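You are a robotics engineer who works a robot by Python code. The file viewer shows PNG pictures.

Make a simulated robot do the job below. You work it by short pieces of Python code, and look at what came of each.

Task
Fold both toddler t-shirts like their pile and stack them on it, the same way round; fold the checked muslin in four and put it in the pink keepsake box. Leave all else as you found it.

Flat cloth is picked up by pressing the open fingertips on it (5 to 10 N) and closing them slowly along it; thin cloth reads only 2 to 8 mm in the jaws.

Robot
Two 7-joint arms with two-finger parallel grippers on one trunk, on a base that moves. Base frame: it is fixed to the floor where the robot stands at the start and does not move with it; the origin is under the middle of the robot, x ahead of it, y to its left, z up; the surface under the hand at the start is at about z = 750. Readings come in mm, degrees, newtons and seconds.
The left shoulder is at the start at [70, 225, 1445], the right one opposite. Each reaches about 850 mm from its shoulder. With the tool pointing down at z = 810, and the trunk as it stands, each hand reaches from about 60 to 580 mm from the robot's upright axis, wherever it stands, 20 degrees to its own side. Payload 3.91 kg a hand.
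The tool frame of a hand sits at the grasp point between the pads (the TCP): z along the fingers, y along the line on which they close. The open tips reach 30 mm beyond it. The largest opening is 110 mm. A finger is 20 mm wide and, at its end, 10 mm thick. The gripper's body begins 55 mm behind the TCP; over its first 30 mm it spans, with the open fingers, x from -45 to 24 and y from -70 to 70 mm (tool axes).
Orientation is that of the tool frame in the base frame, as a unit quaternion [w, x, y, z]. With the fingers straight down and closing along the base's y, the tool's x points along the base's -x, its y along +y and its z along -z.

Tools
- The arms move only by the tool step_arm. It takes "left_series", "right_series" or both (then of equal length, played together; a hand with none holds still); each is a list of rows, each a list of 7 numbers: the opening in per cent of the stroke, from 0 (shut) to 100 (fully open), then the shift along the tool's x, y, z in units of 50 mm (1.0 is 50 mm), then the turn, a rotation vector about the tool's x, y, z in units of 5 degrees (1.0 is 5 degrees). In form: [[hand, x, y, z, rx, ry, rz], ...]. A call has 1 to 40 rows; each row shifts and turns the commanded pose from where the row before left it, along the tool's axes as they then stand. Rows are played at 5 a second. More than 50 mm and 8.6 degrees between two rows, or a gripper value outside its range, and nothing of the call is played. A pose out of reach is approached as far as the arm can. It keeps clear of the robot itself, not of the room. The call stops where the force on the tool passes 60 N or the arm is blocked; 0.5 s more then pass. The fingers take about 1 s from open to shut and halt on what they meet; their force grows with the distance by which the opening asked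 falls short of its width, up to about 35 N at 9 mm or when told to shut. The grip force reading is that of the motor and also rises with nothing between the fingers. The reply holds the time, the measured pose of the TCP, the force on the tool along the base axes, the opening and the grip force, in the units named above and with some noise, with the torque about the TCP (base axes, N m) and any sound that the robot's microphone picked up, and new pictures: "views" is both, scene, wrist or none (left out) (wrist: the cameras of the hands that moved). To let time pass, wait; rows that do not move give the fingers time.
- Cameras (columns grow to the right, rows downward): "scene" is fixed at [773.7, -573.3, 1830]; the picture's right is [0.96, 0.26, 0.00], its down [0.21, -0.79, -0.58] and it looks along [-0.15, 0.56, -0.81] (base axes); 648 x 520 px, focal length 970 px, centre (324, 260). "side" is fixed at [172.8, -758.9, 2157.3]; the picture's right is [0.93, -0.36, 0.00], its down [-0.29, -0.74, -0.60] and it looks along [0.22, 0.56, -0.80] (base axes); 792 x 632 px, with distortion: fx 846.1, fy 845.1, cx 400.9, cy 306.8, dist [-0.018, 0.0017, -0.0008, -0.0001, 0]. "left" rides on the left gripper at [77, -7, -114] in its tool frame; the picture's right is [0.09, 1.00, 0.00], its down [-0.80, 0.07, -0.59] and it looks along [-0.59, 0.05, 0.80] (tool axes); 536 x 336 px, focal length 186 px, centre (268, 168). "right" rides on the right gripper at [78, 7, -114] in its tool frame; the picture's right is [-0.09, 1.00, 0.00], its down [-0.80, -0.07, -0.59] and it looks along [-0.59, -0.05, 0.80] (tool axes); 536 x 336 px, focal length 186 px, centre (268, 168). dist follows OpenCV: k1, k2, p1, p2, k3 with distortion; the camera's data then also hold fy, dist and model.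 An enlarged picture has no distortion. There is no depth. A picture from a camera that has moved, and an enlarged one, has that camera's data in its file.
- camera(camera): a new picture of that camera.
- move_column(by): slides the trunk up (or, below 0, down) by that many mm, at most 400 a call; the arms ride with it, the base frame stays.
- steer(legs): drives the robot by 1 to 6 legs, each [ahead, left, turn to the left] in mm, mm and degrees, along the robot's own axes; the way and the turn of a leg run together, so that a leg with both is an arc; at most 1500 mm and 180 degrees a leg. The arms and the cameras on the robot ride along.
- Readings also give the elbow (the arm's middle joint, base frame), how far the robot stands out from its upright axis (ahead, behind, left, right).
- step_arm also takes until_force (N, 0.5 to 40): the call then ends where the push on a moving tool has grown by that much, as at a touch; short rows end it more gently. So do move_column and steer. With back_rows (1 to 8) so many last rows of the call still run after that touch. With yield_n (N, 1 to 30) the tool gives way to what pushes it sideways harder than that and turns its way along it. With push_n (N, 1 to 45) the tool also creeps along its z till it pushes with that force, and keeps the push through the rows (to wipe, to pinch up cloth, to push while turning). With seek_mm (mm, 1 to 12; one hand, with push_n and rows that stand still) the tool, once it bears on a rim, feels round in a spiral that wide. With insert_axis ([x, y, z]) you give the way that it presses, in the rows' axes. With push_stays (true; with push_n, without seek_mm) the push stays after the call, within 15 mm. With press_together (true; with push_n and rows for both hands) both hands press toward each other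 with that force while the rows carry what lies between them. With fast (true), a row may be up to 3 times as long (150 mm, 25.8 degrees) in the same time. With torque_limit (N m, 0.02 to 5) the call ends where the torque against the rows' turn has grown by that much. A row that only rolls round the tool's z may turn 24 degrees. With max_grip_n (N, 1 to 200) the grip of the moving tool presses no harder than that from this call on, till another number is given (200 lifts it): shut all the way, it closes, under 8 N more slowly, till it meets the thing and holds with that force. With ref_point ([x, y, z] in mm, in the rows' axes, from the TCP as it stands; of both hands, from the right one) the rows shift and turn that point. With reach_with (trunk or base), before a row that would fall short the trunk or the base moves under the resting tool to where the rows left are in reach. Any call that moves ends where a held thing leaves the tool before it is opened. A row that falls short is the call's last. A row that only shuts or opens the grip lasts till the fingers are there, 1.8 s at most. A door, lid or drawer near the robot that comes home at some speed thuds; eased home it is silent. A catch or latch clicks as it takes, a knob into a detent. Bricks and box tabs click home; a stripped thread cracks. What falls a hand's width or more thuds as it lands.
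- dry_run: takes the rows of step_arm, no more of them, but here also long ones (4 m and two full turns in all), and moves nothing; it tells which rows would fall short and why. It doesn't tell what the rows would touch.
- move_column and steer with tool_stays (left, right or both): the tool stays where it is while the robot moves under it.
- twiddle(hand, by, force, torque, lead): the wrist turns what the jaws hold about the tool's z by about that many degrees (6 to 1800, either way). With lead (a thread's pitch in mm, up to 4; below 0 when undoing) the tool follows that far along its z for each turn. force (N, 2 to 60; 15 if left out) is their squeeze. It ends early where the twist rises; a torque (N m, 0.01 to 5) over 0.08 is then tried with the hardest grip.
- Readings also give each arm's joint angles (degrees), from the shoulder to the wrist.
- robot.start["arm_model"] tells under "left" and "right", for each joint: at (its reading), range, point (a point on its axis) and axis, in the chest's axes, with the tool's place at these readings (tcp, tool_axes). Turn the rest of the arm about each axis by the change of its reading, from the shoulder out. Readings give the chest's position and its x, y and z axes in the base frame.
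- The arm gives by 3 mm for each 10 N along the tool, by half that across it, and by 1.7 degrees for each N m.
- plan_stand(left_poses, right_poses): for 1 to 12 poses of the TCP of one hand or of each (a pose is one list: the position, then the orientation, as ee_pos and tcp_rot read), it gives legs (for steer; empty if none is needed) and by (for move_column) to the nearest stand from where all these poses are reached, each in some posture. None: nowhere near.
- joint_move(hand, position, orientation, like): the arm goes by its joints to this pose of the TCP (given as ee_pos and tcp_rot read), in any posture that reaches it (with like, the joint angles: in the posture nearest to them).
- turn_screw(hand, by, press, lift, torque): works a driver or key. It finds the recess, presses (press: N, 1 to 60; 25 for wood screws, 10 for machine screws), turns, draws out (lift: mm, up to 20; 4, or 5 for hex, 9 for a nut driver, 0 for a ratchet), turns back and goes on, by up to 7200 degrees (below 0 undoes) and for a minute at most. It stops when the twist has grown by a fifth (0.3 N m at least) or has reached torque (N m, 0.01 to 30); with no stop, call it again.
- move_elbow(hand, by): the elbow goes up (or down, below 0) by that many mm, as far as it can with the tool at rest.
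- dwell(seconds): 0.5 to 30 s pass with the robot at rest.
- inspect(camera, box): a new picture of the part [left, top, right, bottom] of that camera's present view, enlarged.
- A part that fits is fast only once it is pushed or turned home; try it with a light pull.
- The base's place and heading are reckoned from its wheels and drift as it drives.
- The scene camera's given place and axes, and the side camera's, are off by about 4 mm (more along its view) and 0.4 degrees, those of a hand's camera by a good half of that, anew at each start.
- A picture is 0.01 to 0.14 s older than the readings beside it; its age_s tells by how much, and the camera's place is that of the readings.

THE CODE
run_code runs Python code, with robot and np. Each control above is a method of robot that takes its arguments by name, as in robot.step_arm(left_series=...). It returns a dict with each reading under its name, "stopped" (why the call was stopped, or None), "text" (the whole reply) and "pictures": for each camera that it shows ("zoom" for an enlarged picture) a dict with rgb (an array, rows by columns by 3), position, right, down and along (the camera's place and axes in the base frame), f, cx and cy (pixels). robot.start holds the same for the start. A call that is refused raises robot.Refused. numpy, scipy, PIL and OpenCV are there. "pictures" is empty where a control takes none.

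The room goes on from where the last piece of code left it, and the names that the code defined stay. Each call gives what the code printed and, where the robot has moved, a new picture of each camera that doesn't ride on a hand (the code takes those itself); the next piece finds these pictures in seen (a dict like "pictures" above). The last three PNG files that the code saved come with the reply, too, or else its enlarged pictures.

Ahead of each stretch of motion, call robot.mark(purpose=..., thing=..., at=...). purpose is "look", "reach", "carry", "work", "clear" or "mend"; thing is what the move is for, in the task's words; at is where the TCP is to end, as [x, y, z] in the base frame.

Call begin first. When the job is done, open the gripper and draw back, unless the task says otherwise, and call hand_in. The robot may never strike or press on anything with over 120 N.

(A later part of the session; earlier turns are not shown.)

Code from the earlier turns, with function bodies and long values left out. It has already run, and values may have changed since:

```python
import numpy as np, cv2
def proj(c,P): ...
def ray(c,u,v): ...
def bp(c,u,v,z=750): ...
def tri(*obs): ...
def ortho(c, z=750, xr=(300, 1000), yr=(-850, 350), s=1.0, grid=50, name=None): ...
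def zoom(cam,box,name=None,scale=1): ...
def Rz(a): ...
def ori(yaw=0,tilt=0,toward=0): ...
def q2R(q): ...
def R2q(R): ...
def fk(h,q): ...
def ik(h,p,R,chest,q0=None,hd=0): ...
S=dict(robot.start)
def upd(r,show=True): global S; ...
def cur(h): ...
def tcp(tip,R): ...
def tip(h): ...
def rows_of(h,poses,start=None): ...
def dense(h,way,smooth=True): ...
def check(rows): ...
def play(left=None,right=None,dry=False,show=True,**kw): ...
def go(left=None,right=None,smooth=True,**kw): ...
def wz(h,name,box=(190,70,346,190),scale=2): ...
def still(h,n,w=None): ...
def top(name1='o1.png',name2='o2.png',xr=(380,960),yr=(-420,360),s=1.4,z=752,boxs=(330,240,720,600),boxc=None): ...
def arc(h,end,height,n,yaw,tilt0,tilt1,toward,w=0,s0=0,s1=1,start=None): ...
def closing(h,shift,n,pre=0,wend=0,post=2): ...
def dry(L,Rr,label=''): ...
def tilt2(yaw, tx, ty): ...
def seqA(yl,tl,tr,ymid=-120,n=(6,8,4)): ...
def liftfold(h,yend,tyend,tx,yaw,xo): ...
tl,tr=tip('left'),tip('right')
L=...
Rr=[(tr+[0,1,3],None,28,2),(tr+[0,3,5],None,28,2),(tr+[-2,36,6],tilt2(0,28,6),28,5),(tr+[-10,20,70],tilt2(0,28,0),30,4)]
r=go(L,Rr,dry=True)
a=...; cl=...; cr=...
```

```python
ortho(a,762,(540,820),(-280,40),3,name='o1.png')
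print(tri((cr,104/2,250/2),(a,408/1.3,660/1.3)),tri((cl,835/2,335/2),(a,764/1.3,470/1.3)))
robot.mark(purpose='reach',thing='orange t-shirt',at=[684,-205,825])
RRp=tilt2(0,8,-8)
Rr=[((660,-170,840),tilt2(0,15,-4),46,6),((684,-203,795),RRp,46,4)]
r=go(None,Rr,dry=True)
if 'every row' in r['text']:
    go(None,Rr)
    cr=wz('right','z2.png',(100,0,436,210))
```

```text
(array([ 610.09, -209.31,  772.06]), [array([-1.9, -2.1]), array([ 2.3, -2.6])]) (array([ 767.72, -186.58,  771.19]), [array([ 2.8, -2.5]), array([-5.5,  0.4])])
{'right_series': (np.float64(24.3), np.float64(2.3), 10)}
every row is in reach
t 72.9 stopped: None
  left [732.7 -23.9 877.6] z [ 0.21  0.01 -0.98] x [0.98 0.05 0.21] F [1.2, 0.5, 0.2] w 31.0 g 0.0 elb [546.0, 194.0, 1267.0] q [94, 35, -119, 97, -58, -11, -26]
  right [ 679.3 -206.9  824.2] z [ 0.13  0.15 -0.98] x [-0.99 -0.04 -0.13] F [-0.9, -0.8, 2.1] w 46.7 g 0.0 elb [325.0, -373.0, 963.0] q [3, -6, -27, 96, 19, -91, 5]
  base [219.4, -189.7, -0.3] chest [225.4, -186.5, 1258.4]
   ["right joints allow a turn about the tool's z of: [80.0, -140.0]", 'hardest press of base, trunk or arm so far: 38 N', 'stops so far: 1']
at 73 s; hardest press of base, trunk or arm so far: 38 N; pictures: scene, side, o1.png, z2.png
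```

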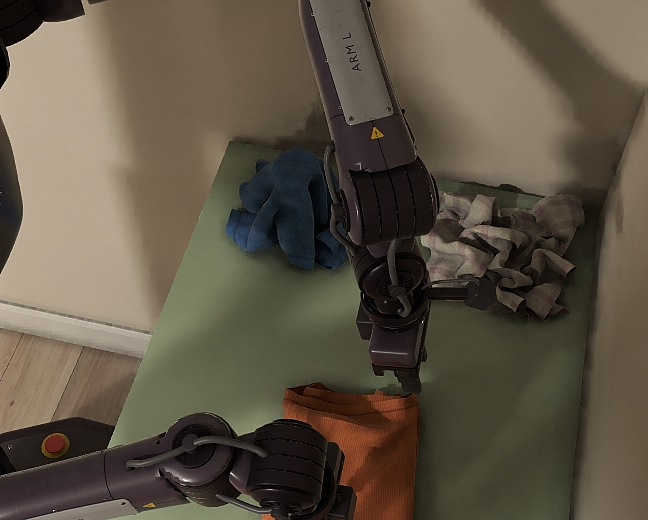

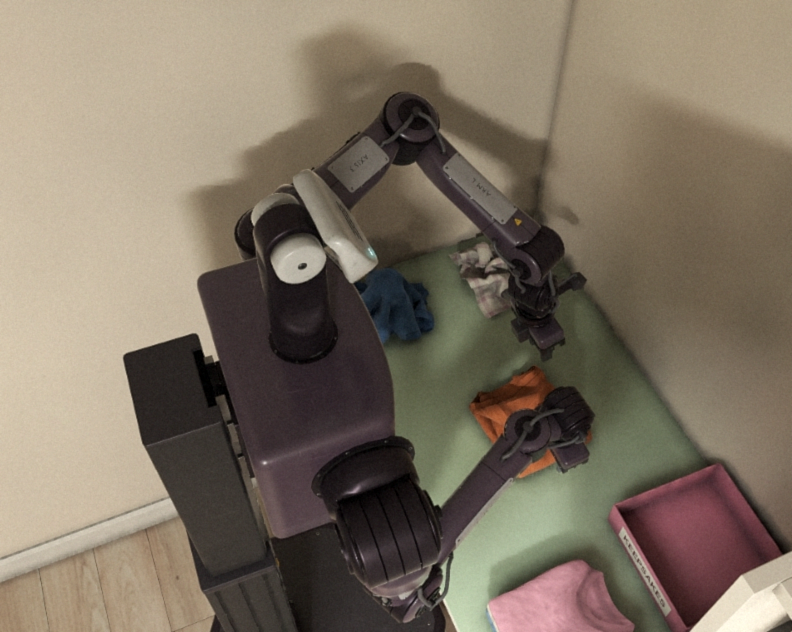

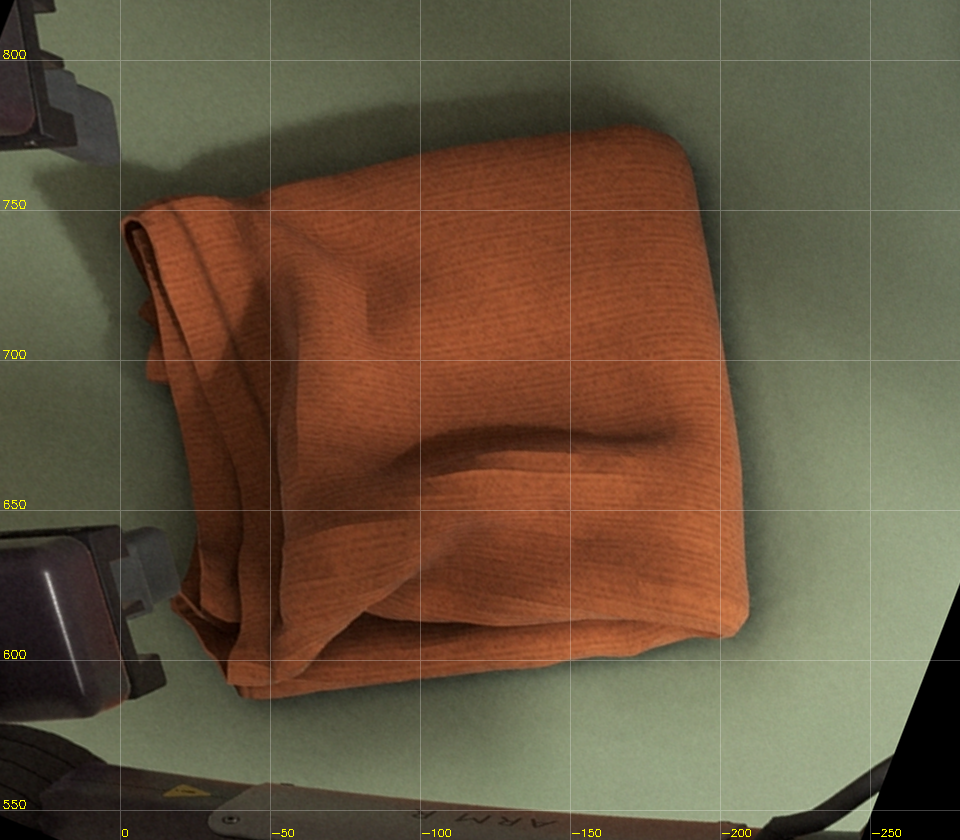

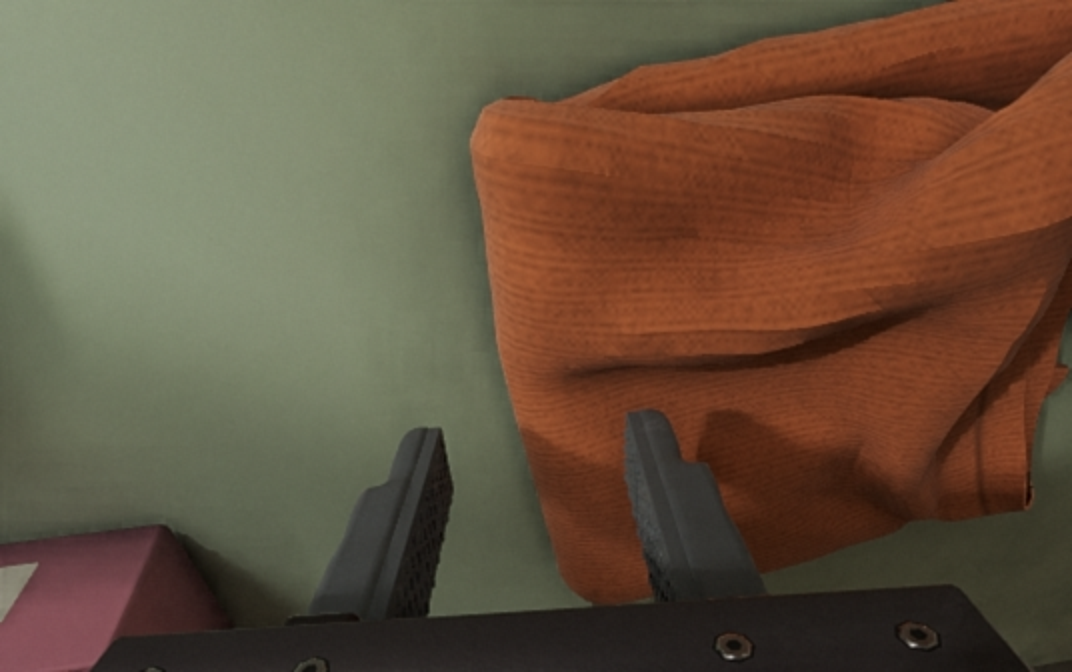

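```python
print([bp(cr,u/2,v/2,764) for u,v in [(471,150),(492,300),(520,420),(560,565)]])
RRp=tilt2(3,8,-8)
go(None,[((686,-188,785),RRp,46,2),((686,-188,760),RRp,46,3)],show=False)
play(None,closing('right',(-2,16,0),9,pre=5),push_n=7)
print(tip('right'))
cr=wz('right','z2.png',(130,20,406,200));a=zoom('side',(440,340,640,510),'z3.png',1.3)
```

```text
[array([ 617.08, -211.25,  764.  ]), array([ 652.41, -209.27,  764.  ]), array([ 691.69, -203.5 ,  764.  ]), array([ 761.98, -190.7 ,  764.  ])]
t 78.0 stopped: None
  left [732.4 -24.  877.8] z [ 0.21  0.01 -0.98] x [0.98 0.05 0.21] F [1.2, 0.5, 0.2] w 31.0 g 0.1 elb [547.0, 194.0, 1267.0] q [94, 35, -119, 97, -58, -11, -26]
  right [ 681.4 -176.   786.9] z [ 0.14  0.15 -0.98] x [-0.98 -0.09 -0.15] F [0.7, -3.7, 6.9] w 7.2 g 6.6 elb [328.0, -357.0, 966.0] q [4, -9, -28, 87, 18, -83, 4]
  base [219.4, -189.7, -0.3] chest [224.6, -186.7, 1258.4]
   ["right joints allow a turn about the tool's z of: [0.0, -350.0]", 'hardest press of base, trunk or arm so far: 38 N', 'stops so far: 1']
[ 685.47 -171.43  757.53]
at 80 s; hardest press of base, trunk or arm so far: 38 N; pictures: scene, side, z2.png, z3.png
```

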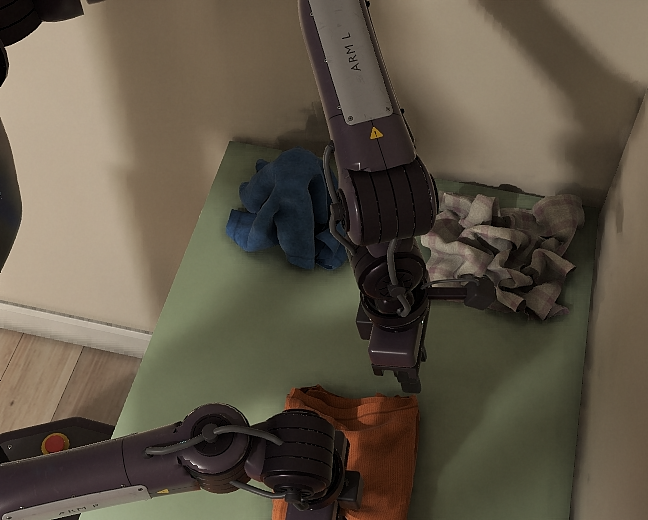

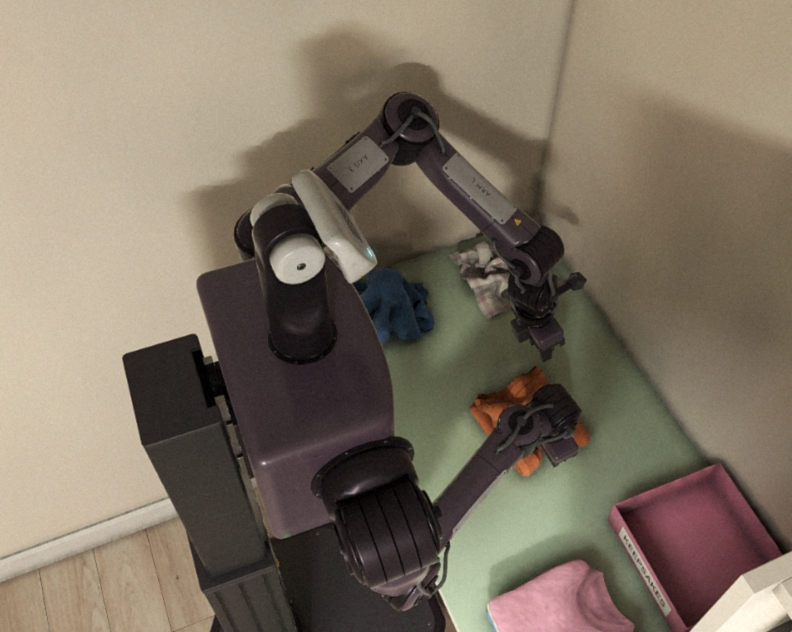

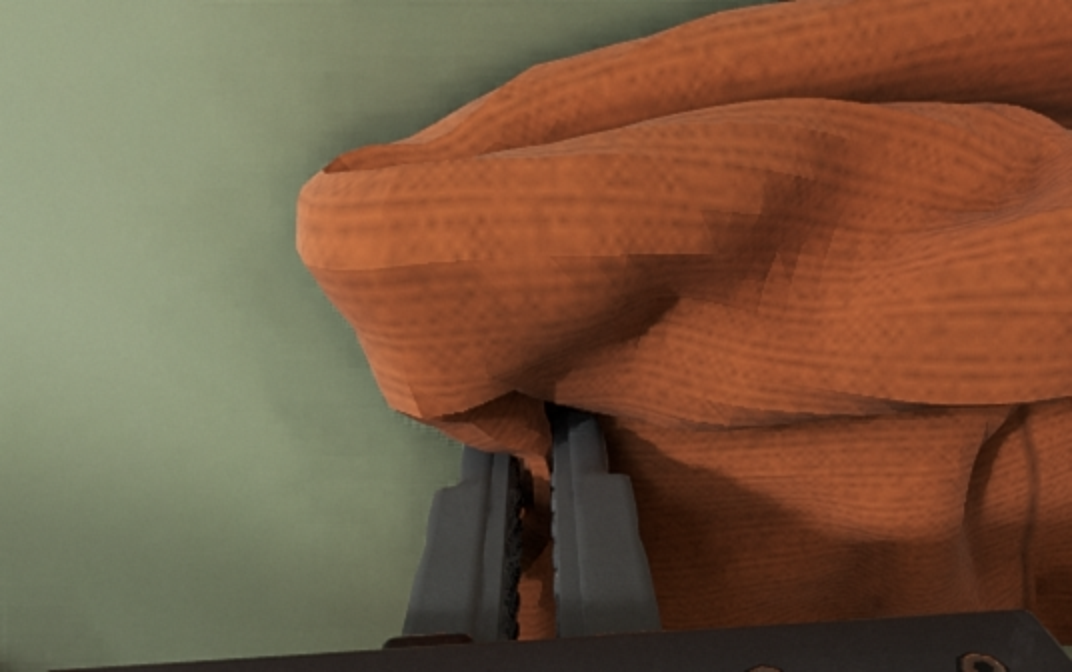

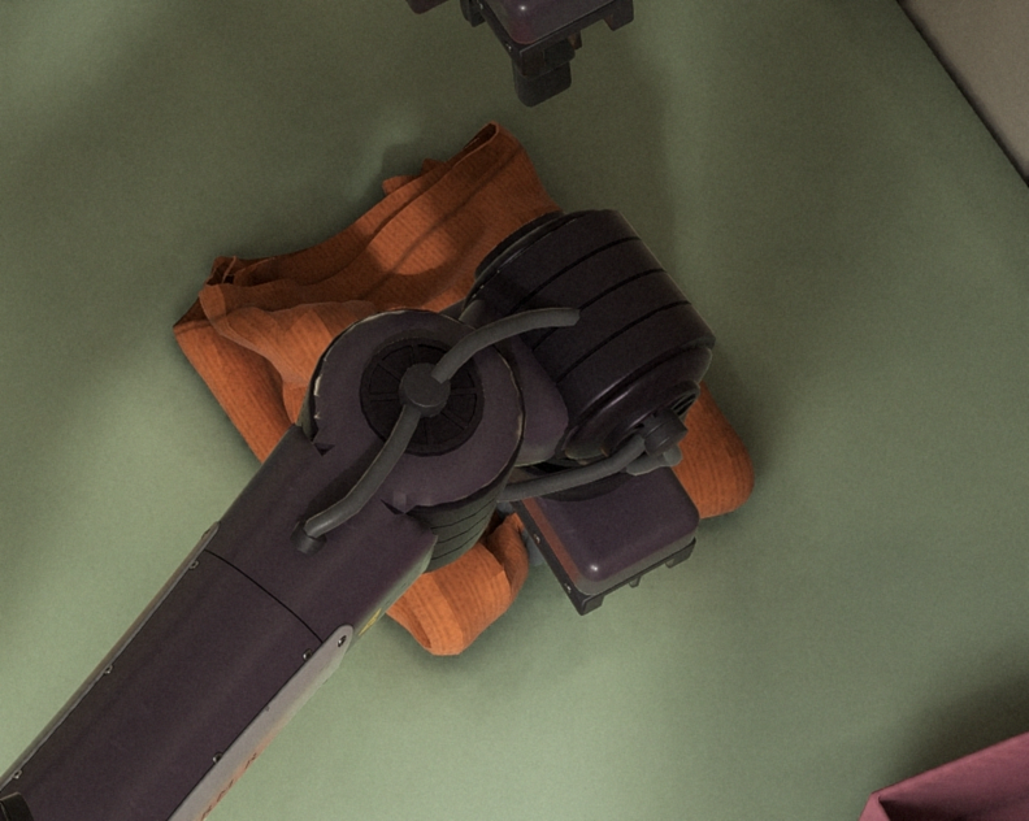

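```python
robot.mark(purpose='carry',thing='orange t-shirt',at=[630,-478,1010])
upd(robot.move_column(by=185))
cr=wz('right','z2.png',(100,0,436,210));a=zoom('side',(460,330,660,510),'z3.png',1.3);b=zoom('scene',(200,340,440,520),'z1.png',1.4)
```

```text
t 83.1 stopped: None
  left [ 733.6  -23.2 1062.2] z [ 0.21  0.01 -0.98] x [0.98 0.05 0.21] F [1.9, 1.3, -0.8] w 31.0 g 0.0 elb [547.0, 193.0, 1454.0] q [94, 35, -119, 97, -58, -10, -26]
  right [ 681.2 -175.1  968. ] z [ 0.13  0.15 -0.98] x [-0.99 -0.09 -0.15] F [1.7, -1.2, 0.0] w 4.1 g 34.8 elb [328.0, -360.0, 1150.0] q [4, -8, -28, 87, 13, -83, 9]
  base [219.4, -189.7, -0.3] chest [226.2, -186.1, 1443.5]
at 85 s; hardest press of base, trunk or arm so far: 38 N; pictures: scene, side, z2.png, z3.png, z1.png
```

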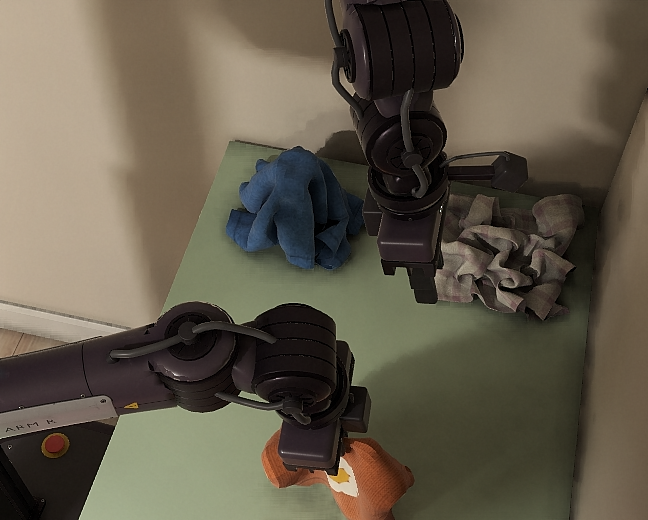

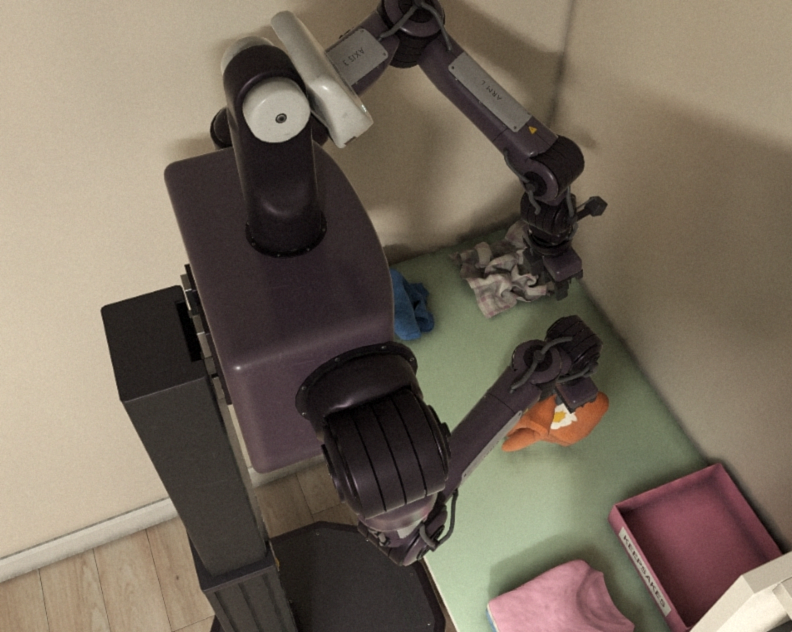

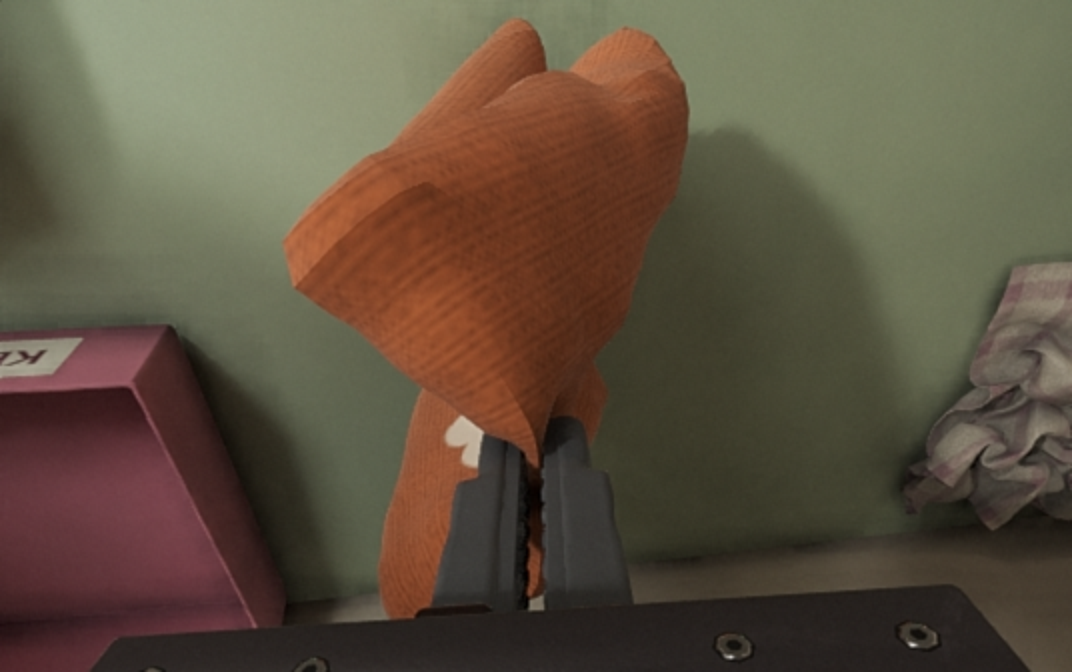

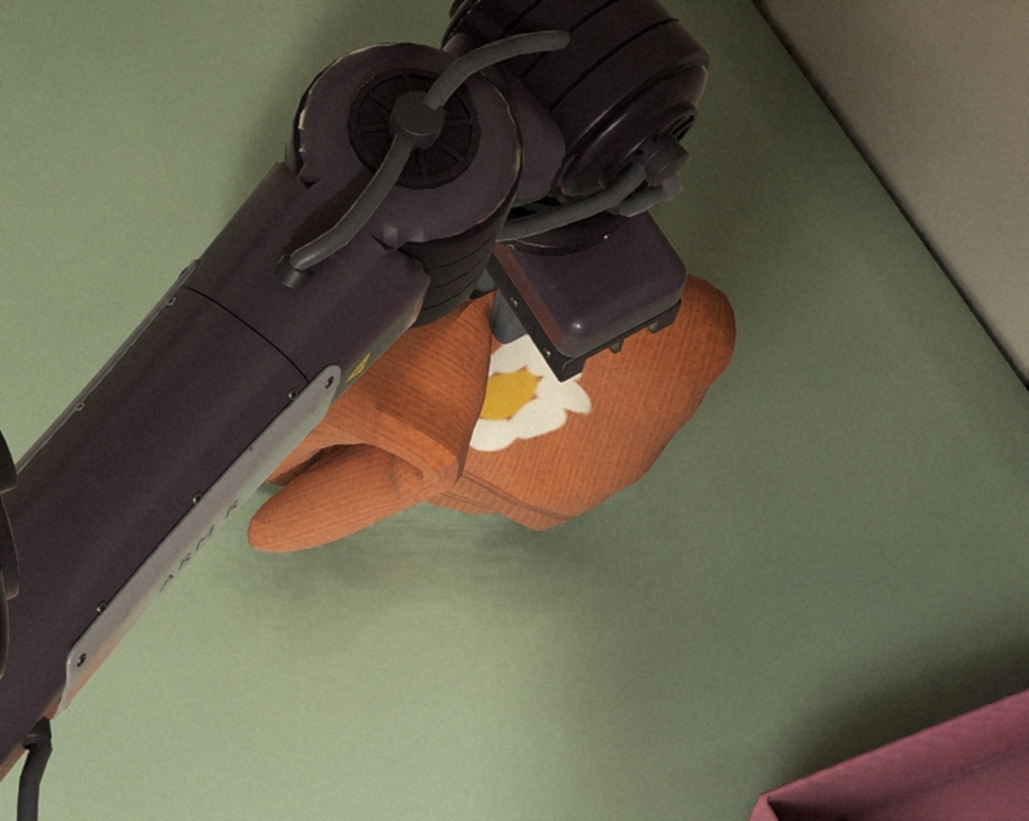

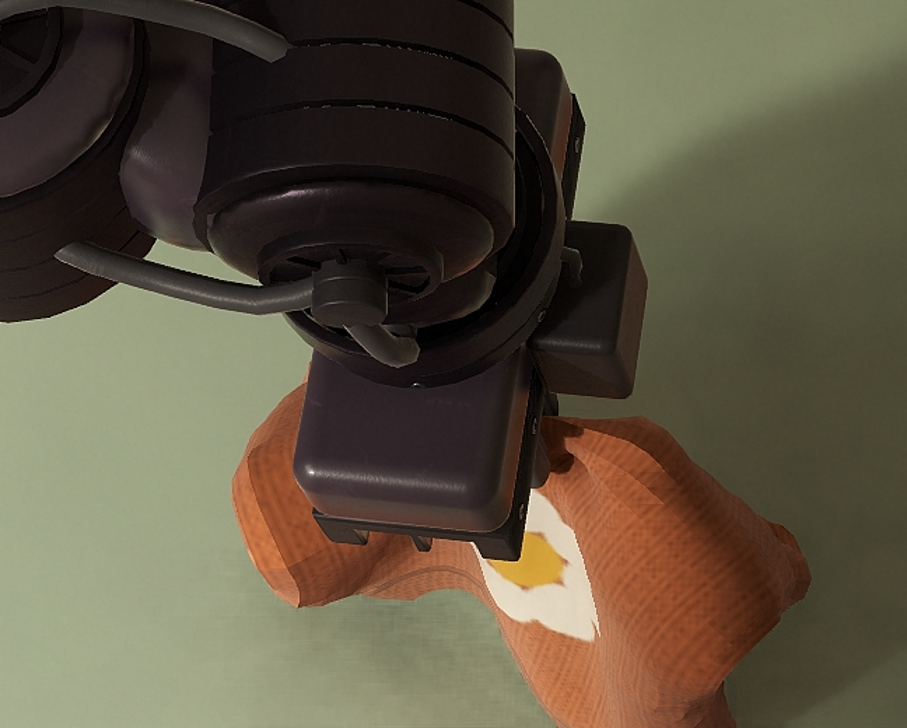

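```python
print(S['clock'],tip('right'),S['right_gripper_width'])
c=robot.camera(camera='left')['pictures']['left'];print(proj(c,tip('right')))
u,v=proj(c,tip('right')-[0,0,70]);cl=zoom('left',(max(0,u-110),max(0,v-75),min(536,u+110),v+65),'z1.png',2)
cr=wz('right','z2.png',(0,0,536,336))
```

```text
83.1 [ 685.16 -170.65  938.6 ] 4.1
[358.21 169.86]
at 85 s; hardest press of base, trunk or arm so far: 38 N; pictures: z1.png, z2.png
```

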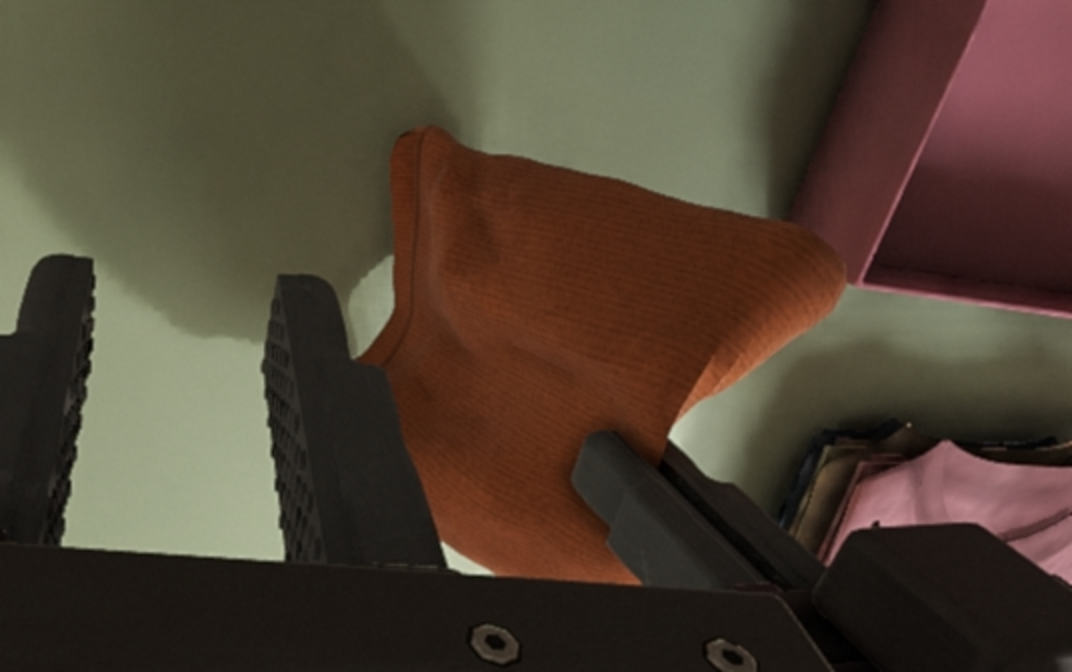

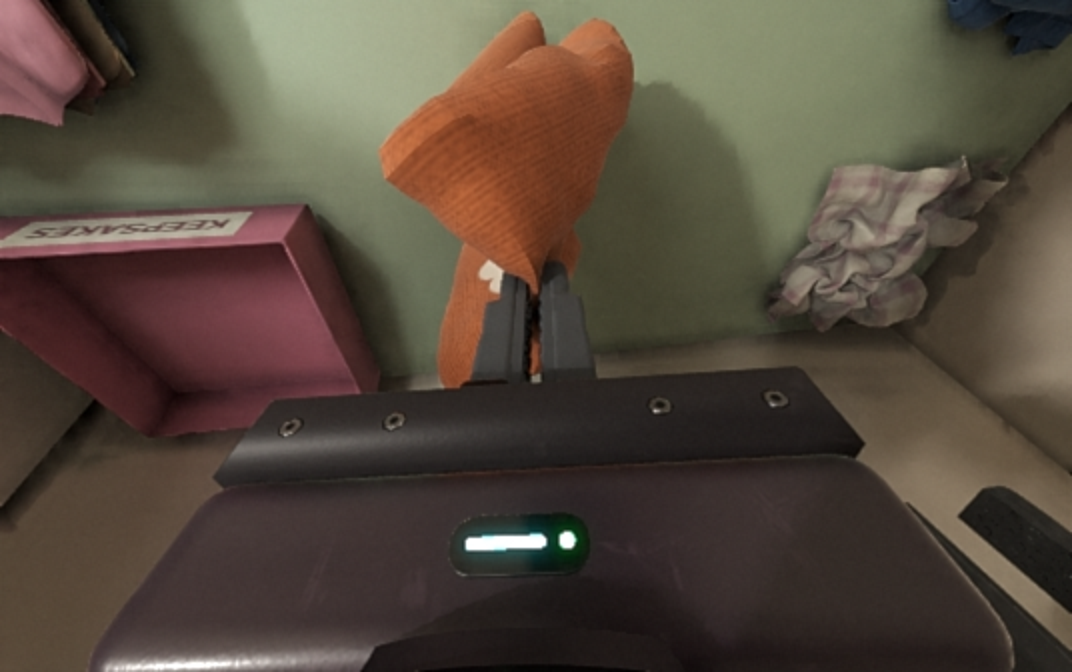

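```python
robot.mark(purpose='carry',thing='orange t-shirt',at=[630,-475,1055])
upd(robot.steer(legs=[[-60,0,0]]),False)
t=tip('right')
Rr=[(t+[0,-40,80],ori(25,10,20),0,5),((635,-475,1030),ori(92,15,2),0,14)]
r=go(None,Rr,dry=True)
if 'every row' in r['text']:
    P=dense('right',Rr)
    play(None,P[:12]);
    if S['right_elbow'][1]>-560 or S['right_elbow'][0]<330: play(None,P[12:])
    cr=wz('right','z2.png',(60,0,476,260));a=zoom('side',(480,440,740,632),'z3.png',1.3)
```

```text
{'right_series': (np.float64(18.9), np.float64(4.8), 19)}
every row is in reach
t 94.1 stopped: None
  left [ 672.7  -24.9 1063.9] z [ 0.21  0.01 -0.98] x [0.98 0.05 0.21] F [0.7, 1.5, 0.3] w 31.0 g 0.0 elb [487.0, 194.0, 1455.0] q [95, 35, -119, 98, -58, -11, -25]
  right [ 624.9 -344.4 1053.3] z [ 0.2   0.02 -0.98] x [-0.51 -0.85 -0.12] F [-0.6, -1.0, 0.7] w 3.8 g 34.8 elb [458.0, -603.0, 1396.0] q [79, 43, -101, 105, -67, -22, 91]
  base [160.5, -185.5, 0.0] chest [167.0, -188.0, 1443.7]
   ["right joints allow a turn about the tool's z of: [90.0, -280.0]", 'hardest press of base, trunk or arm so far: 38 N', 'stops so far: 1']
at 96 s; hardest press of base, trunk or arm so far: 38 N; pictures: scene, side, z2.png, z3.png
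```

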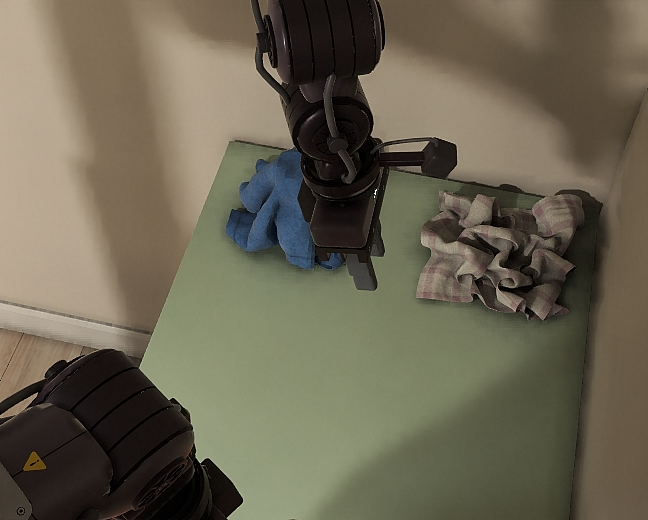

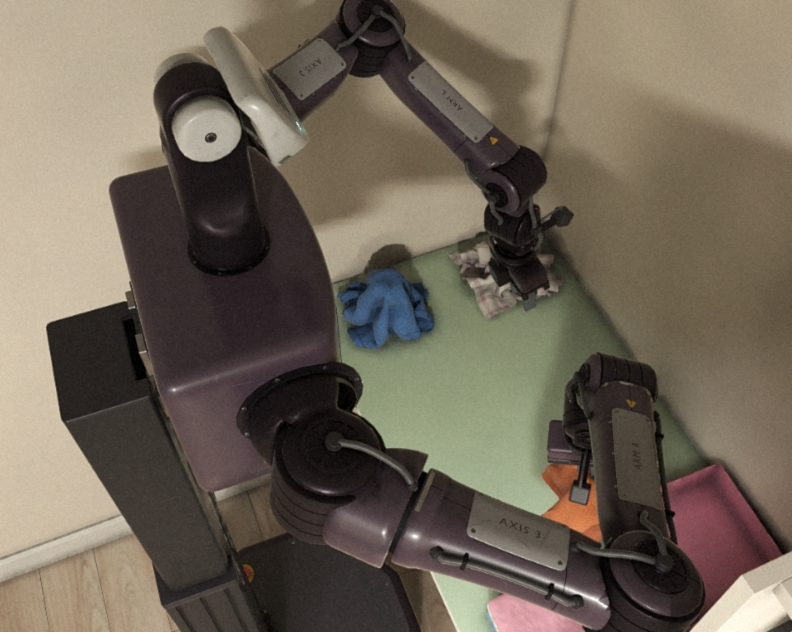

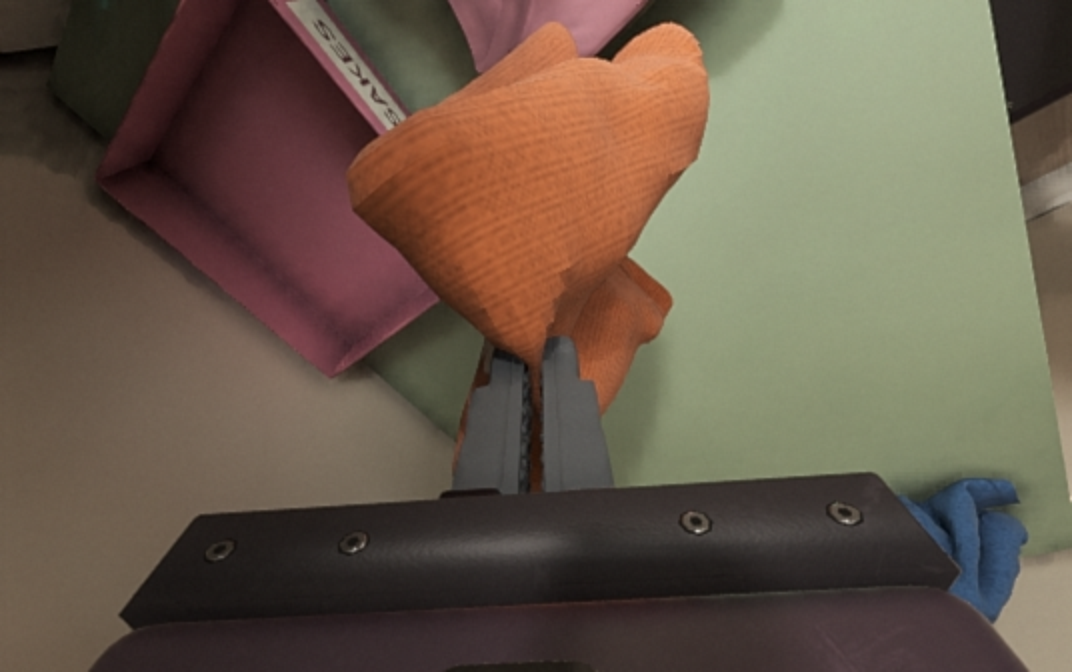

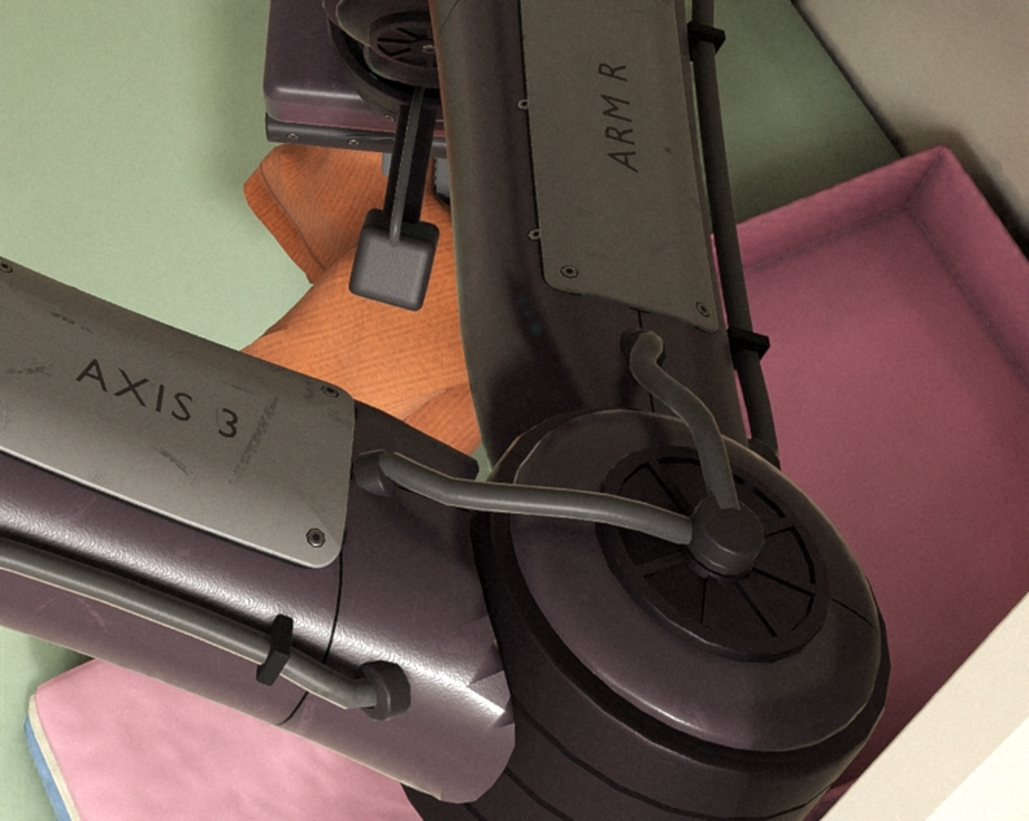

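```python
robot.mark(purpose='carry',thing='orange t-shirt',at=[625,-344,1053])
upd(robot.steer(legs=[[-80,0,0]],tool_stays='right'))
if S['right_elbow'][0]<430 and S['right_elbow'][1]>-600:
    r=upd(robot.move_elbow(hand='right',by=-230));print(r['text'][-300:])
```

```text
t 98.6 stopped: None
  left [ 591.5  -25.2 1064. ] z [ 0.21  0.01 -0.98] x [0.98 0.05 0.21] F [2.1, 1.4, 0.1] w 31.0 g 0.2 elb [405.0, 194.0, 1455.0] q [95, 35, -119, 98, -58, -11, -25]
  right [ 623.7 -343.8 1053.5] z [ 0.2   0.02 -0.98] x [-0.51 -0.85 -0.13] F [-1.2, -1.9, 0.3] w 3.8 g 34.7 elb [402.0, -570.9, 1399.0] q [81, 35, -101, 87, -65, -15, 82]
  base [82.8, -184.9, 0.1] chest [86.2, -188.2, 1442.6]
t 100.8 stopped: None
  left [ 591.9  -25.1 1063.9] z [ 0.21  0.01 -0.98] x [0.98 0.05 0.21] F [1.2, 0.8, 0.8] w 31.0 g 0.1 elb [405.0, 194.0, 1455.0] q [95, 35, -119, 98, -58, -11, -25]
  right [ 623.9 -343.7 1053.3] z [ 0.2   0.02 -0.98] x [-0.51 -0.85 -0.13] F [-1.2, -0.9, 0.6] w 3.8 g 35.1 elb [366.0, -558.0, 1292.0] q [53, 32, -58, 82, -83, -38, 68]
  base [82.8, -184.9, 0.1] chest [86.2, -188.2, 1442.7]
ravel left (down, up): [-938.0, 2.0]
robot x, y, heading: [82.8, -184.9, 0.1]
stands out: [590.0, 260.0, 460.0, 450.0]
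chest position: [86.2, -188.2, 1442.7]
chest axes: [[1.0, 0.0005, -0.0047], [-0.0005, 1.0, 0.0], [0.0047, 0.0, 1.0]]
hardest press of base, trunk or arm so far: 38 N
stops so far: 1
at 101 s; hardest press of base, trunk or arm so far: 38 N; pictures: scene, side
```

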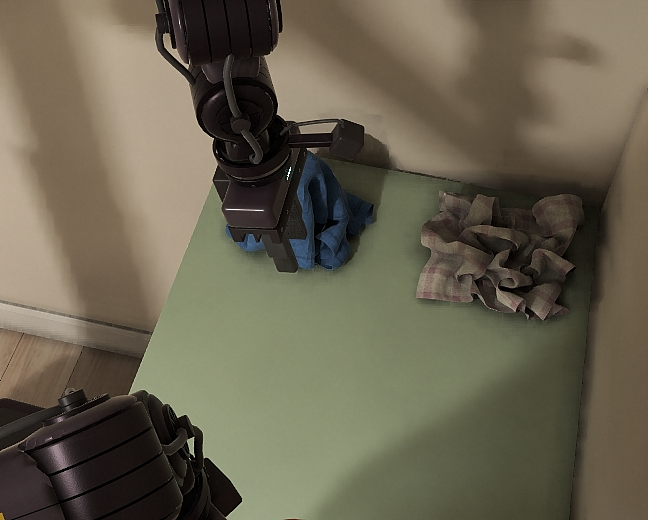

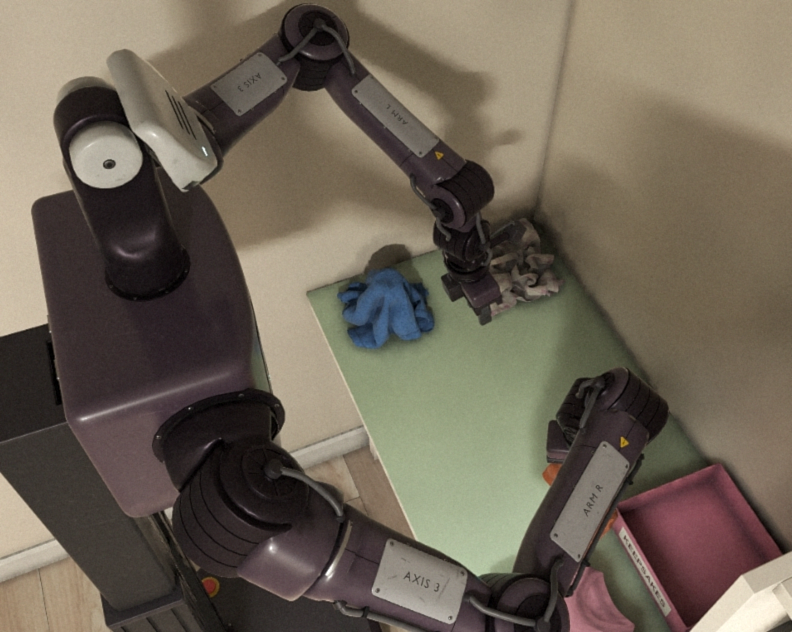

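```python
robot.mark(purpose='carry',thing='orange t-shirt',at=[620,-475,1050])
Rr=[((635,-475,1022),ori(92,30,2),0,9)]
r=go(None,Rr,dry=True)
if 'every row' in r['text']:
    go(None,Rr)
    cr=wz('right','z2.png',(60,0,476,260));a=zoom('side',(480,440,740,632),'z3.png',1.3)
    c=robot.camera(camera='left')['pictures']['left'];u,v=proj(c,tip('right')-[0,0,100]);print(u,v)
    cl=zoom('left',(max(0,u-100),max(0,v-70),min(536,u+100),v+60),'z1.png',2)
```

```text
{'right_series': (np.float64(14.9), np.float64(4.3), 9)}
every row is in reach
t 105.0 stopped: None
  left [ 591.7  -26.  1064. ] z [ 0.21  0.01 -0.98] x [0.98 0.05 0.21] F [1.2, 1.4, 0.1] w 31.0 g 0.0 elb [405.0, 194.0, 1454.0] q [95, 35, -119, 98, -58, -10, -25]
  right [ 620.1 -476.4 1048.3] z [ 0.5   0.02 -0.87] x [ 0.04 -1.   -0.  ] F [-1.5, -1.6, 0.7] w 3.8 g 34.7 elb [270.0, -672.0, 1348.0] q [49, 63, -70, 101, -45, -33, 16]
  base [82.8, -184.9, 0.1] chest [85.6, -189.4, 1442.2]
   ["right joints allow a turn about the tool's z of: [280.0, -200.0]", 'hardest press of base, trunk or arm so far: 38 N', 'stops so far: 1']
563.6201003991237 135.12881666091877
at 108 s; hardest press of base, trunk or arm so far: 38 N; pictures: scene, side, z2.png, z3.png, z1.png
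```

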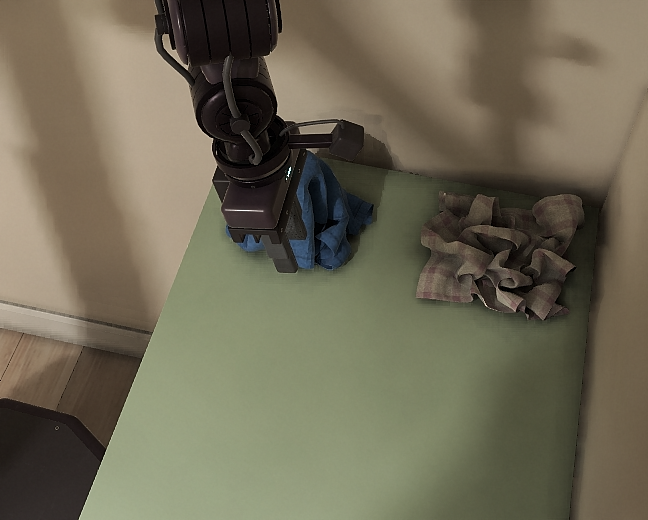

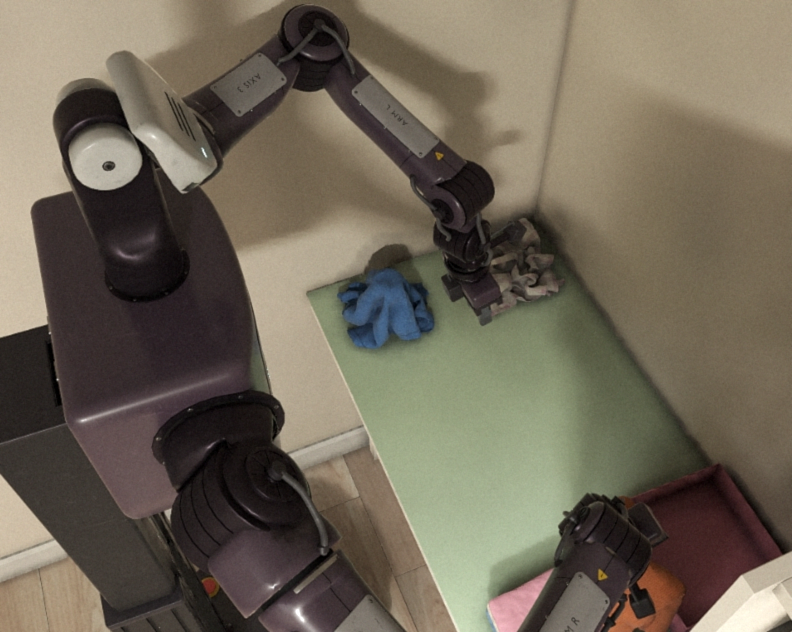

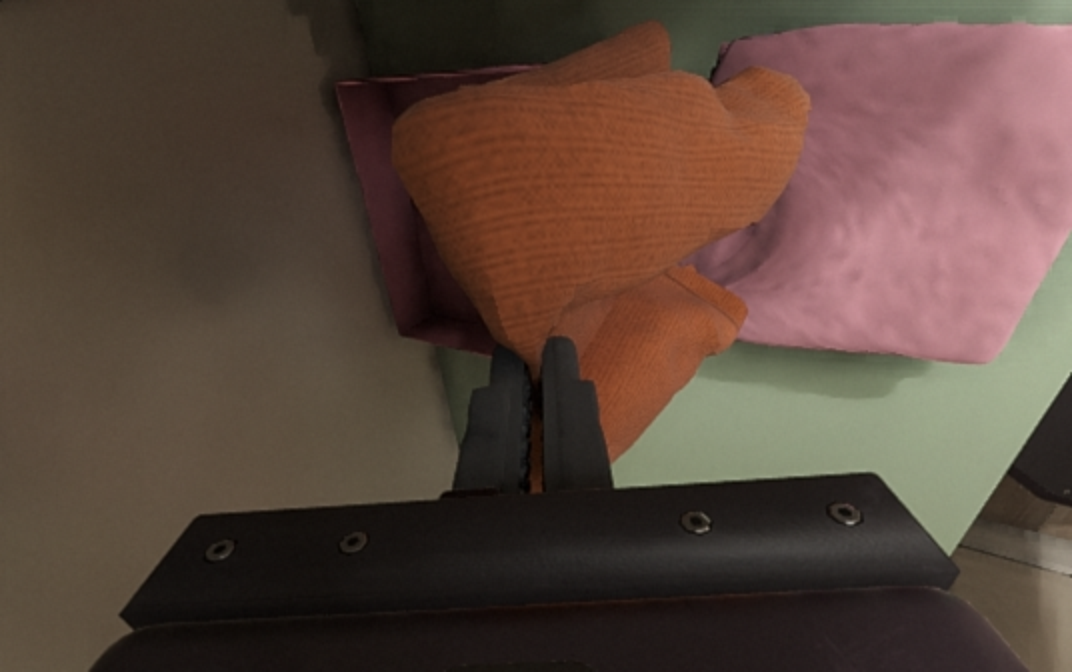

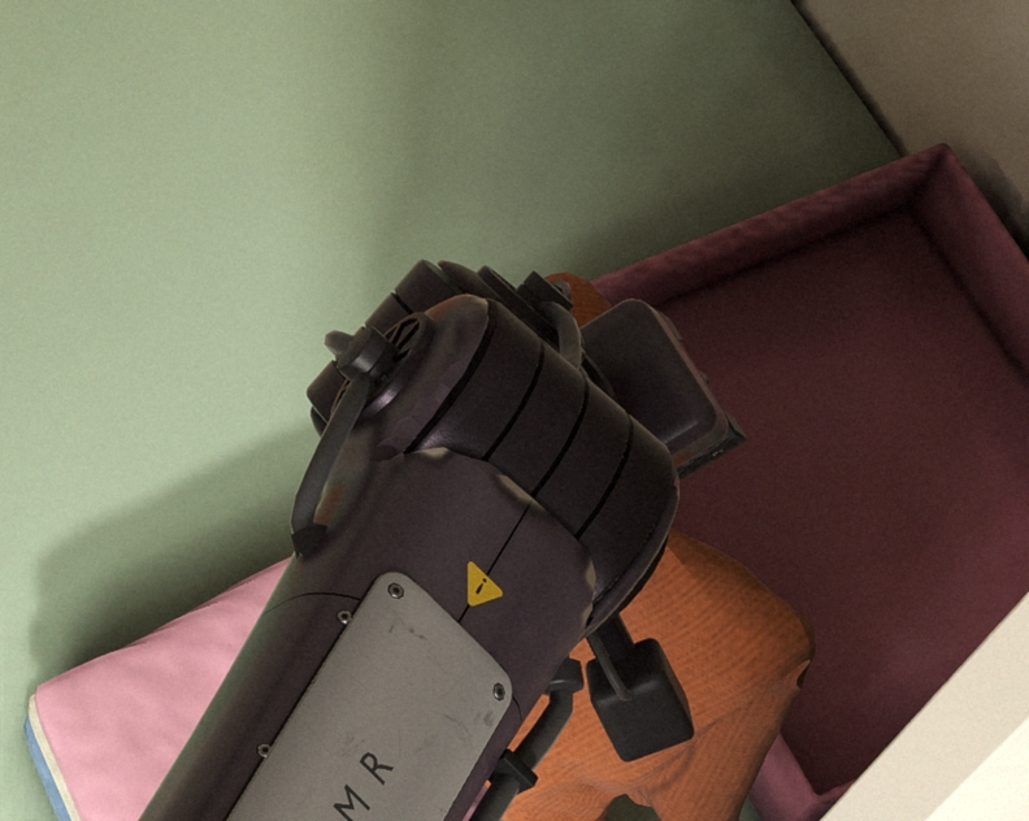

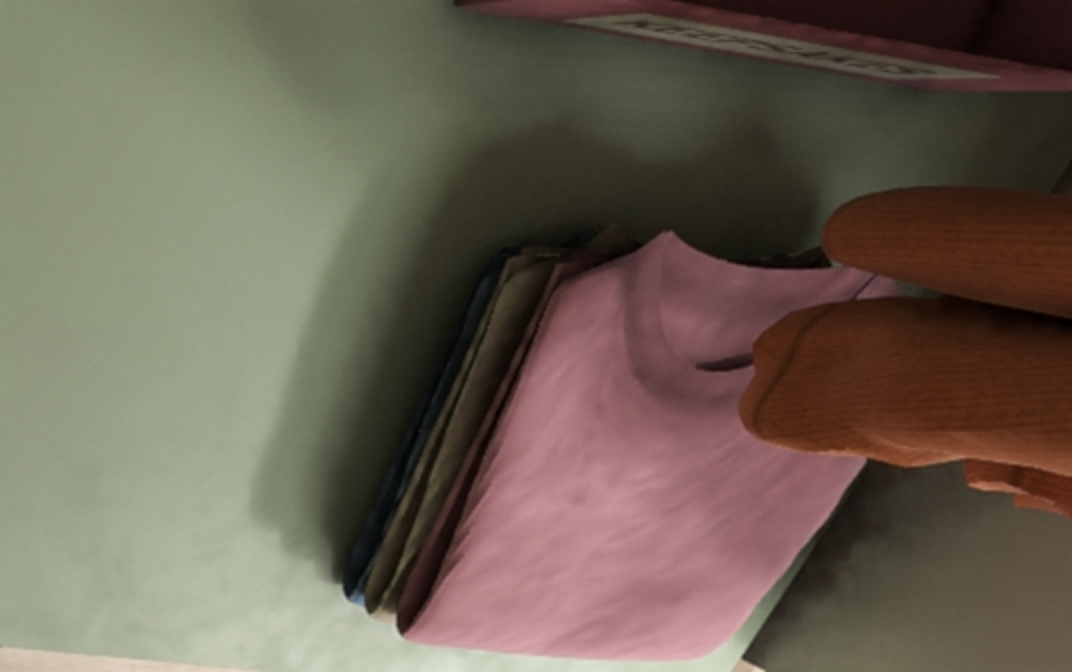

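```python
print('hem left corner',tri((cr,745/2,315/2),(cl,745/2,420/2)))
print('tip',tip('right'))
for z in (840,860,880): print(z,'hem R',bp(cr,808/2,100/2,z),'collar R',bp(cr,660/2,24/2,z),'collar L',bp(cl,825/2,235/2,z),'hem L',bp(cl,745/2,420/2,z))
print('pile',[bp(cl,u/2,v/2,798) for u,v in [(668,232),(405,635),(565,280),(700,660)]],[bp(cr,u/2,v/2,798) for u,v in [(990,360),(730,42),(1060,26)]])
```

```text
hem left corner (array([ 589.94, -431.26,  853.75]), [array([1.1, 0.3]), array([ 1.2, -1.5])])
tip [ 635.05 -475.83 1022.3 ]
840 hem R [ 586.2 -535.2  840. ] collar R [ 661.71 -568.25  840.  ] collar L [ 654.92 -434.95  840.  ] hem L [ 586.5 -447.9  840. ]
860 hem R [ 584.49 -536.56  860.  ] collar R [ 655.03 -567.44  860.  ] collar L [ 654.22 -411.11  860.  ] hem L [ 589.7  -423.32  860.  ]
880 hem R [ 582.79 -537.91  880.  ] collar R [ 648.36 -566.62  880.  ] collar L [ 653.53 -387.27  880.  ] hem L [ 592.9  -398.74  880.  ]
pile [array([ 648.56, -420.52,  798.  ]), array([ 457.07, -399.22,  798.  ]), array([ 625.06, -388.8 ,  798.  ]), array([ 462.69, -551.64,  798.  ])] [array([ 458.73, -402.99,  798.  ]), array([ 635.44, -559.53,  798.  ]), array([ 498.28, -556.34,  798.  ])]
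at 108 s; hardest press of base, trunk or arm so far: 38 N; pictures: none, as the robot has not moved
```

```python
Y=-467
way=[((688,Y,1000),ori(92,30,2),0,4),((686,Y,967),None,0,3)]
for i,a_ in enumerate([5,-8,-21,-34,-46]):
    way.append(((642+171*np.sin(np.radians(a_)),Y-1,799+171*np.cos(np.radians(a_))),ori(92,30+3*(i+1),2),0,2))
rest=[((494,Y-2,886),ori(92,48,2),0,2),((484,Y-3,822),ori(92,55,2),0,5)]
r=go(None,way+rest,dry=True)
if 'every row' in r['text']:
    robot.mark(purpose='carry',thing='orange t-shirt',at=[460,-470,840])
    go(None,way)
    cr=wz('right','z2.png',(60,0,476,260));a=zoom('side',(470,480,690,632),'z3.png',1.3)
    cl=zoom('left',(400,60,536,220),'z1.png',2)
```

```text
{'right_series': (np.float64(20.3), np.float64(1.5), 24)}
every row is in reach
t 112.3 stopped: None
  left [ 591.7  -26.  1064. ] z [ 0.21  0.01 -0.98] x [0.98 0.05 0.21] F [1.1, 0.7, 0.1] w 31.0 g 0.1 elb [406.0, 193.0, 1454.0] q [95, 35, -119, 98, -58, -10, -25]
  right [ 498.7 -467.8  938.1] z [ 0.71  0.02 -0.71] x [ 0.03 -1.   -0.  ] F [-1.4, -2.2, 2.6] w 3.8 g 35.3 elb [211.0, -680.0, 1319.0] q [26, 66, -91, 106, 25, -35, -16]
  base [82.8, -184.9, 0.1] chest [84.7, -189.4, 1442.3]
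   ["right joints allow a turn about the tool's z of: [260.0, -170.0]", 'hardest press of base, trunk or arm so far: 38 N', 'stops so far: 1']
at 112 s; hardest press of base, trunk or arm so far: 38 N; pictures: scene, side, z2.png, z3.png, z1.png
```

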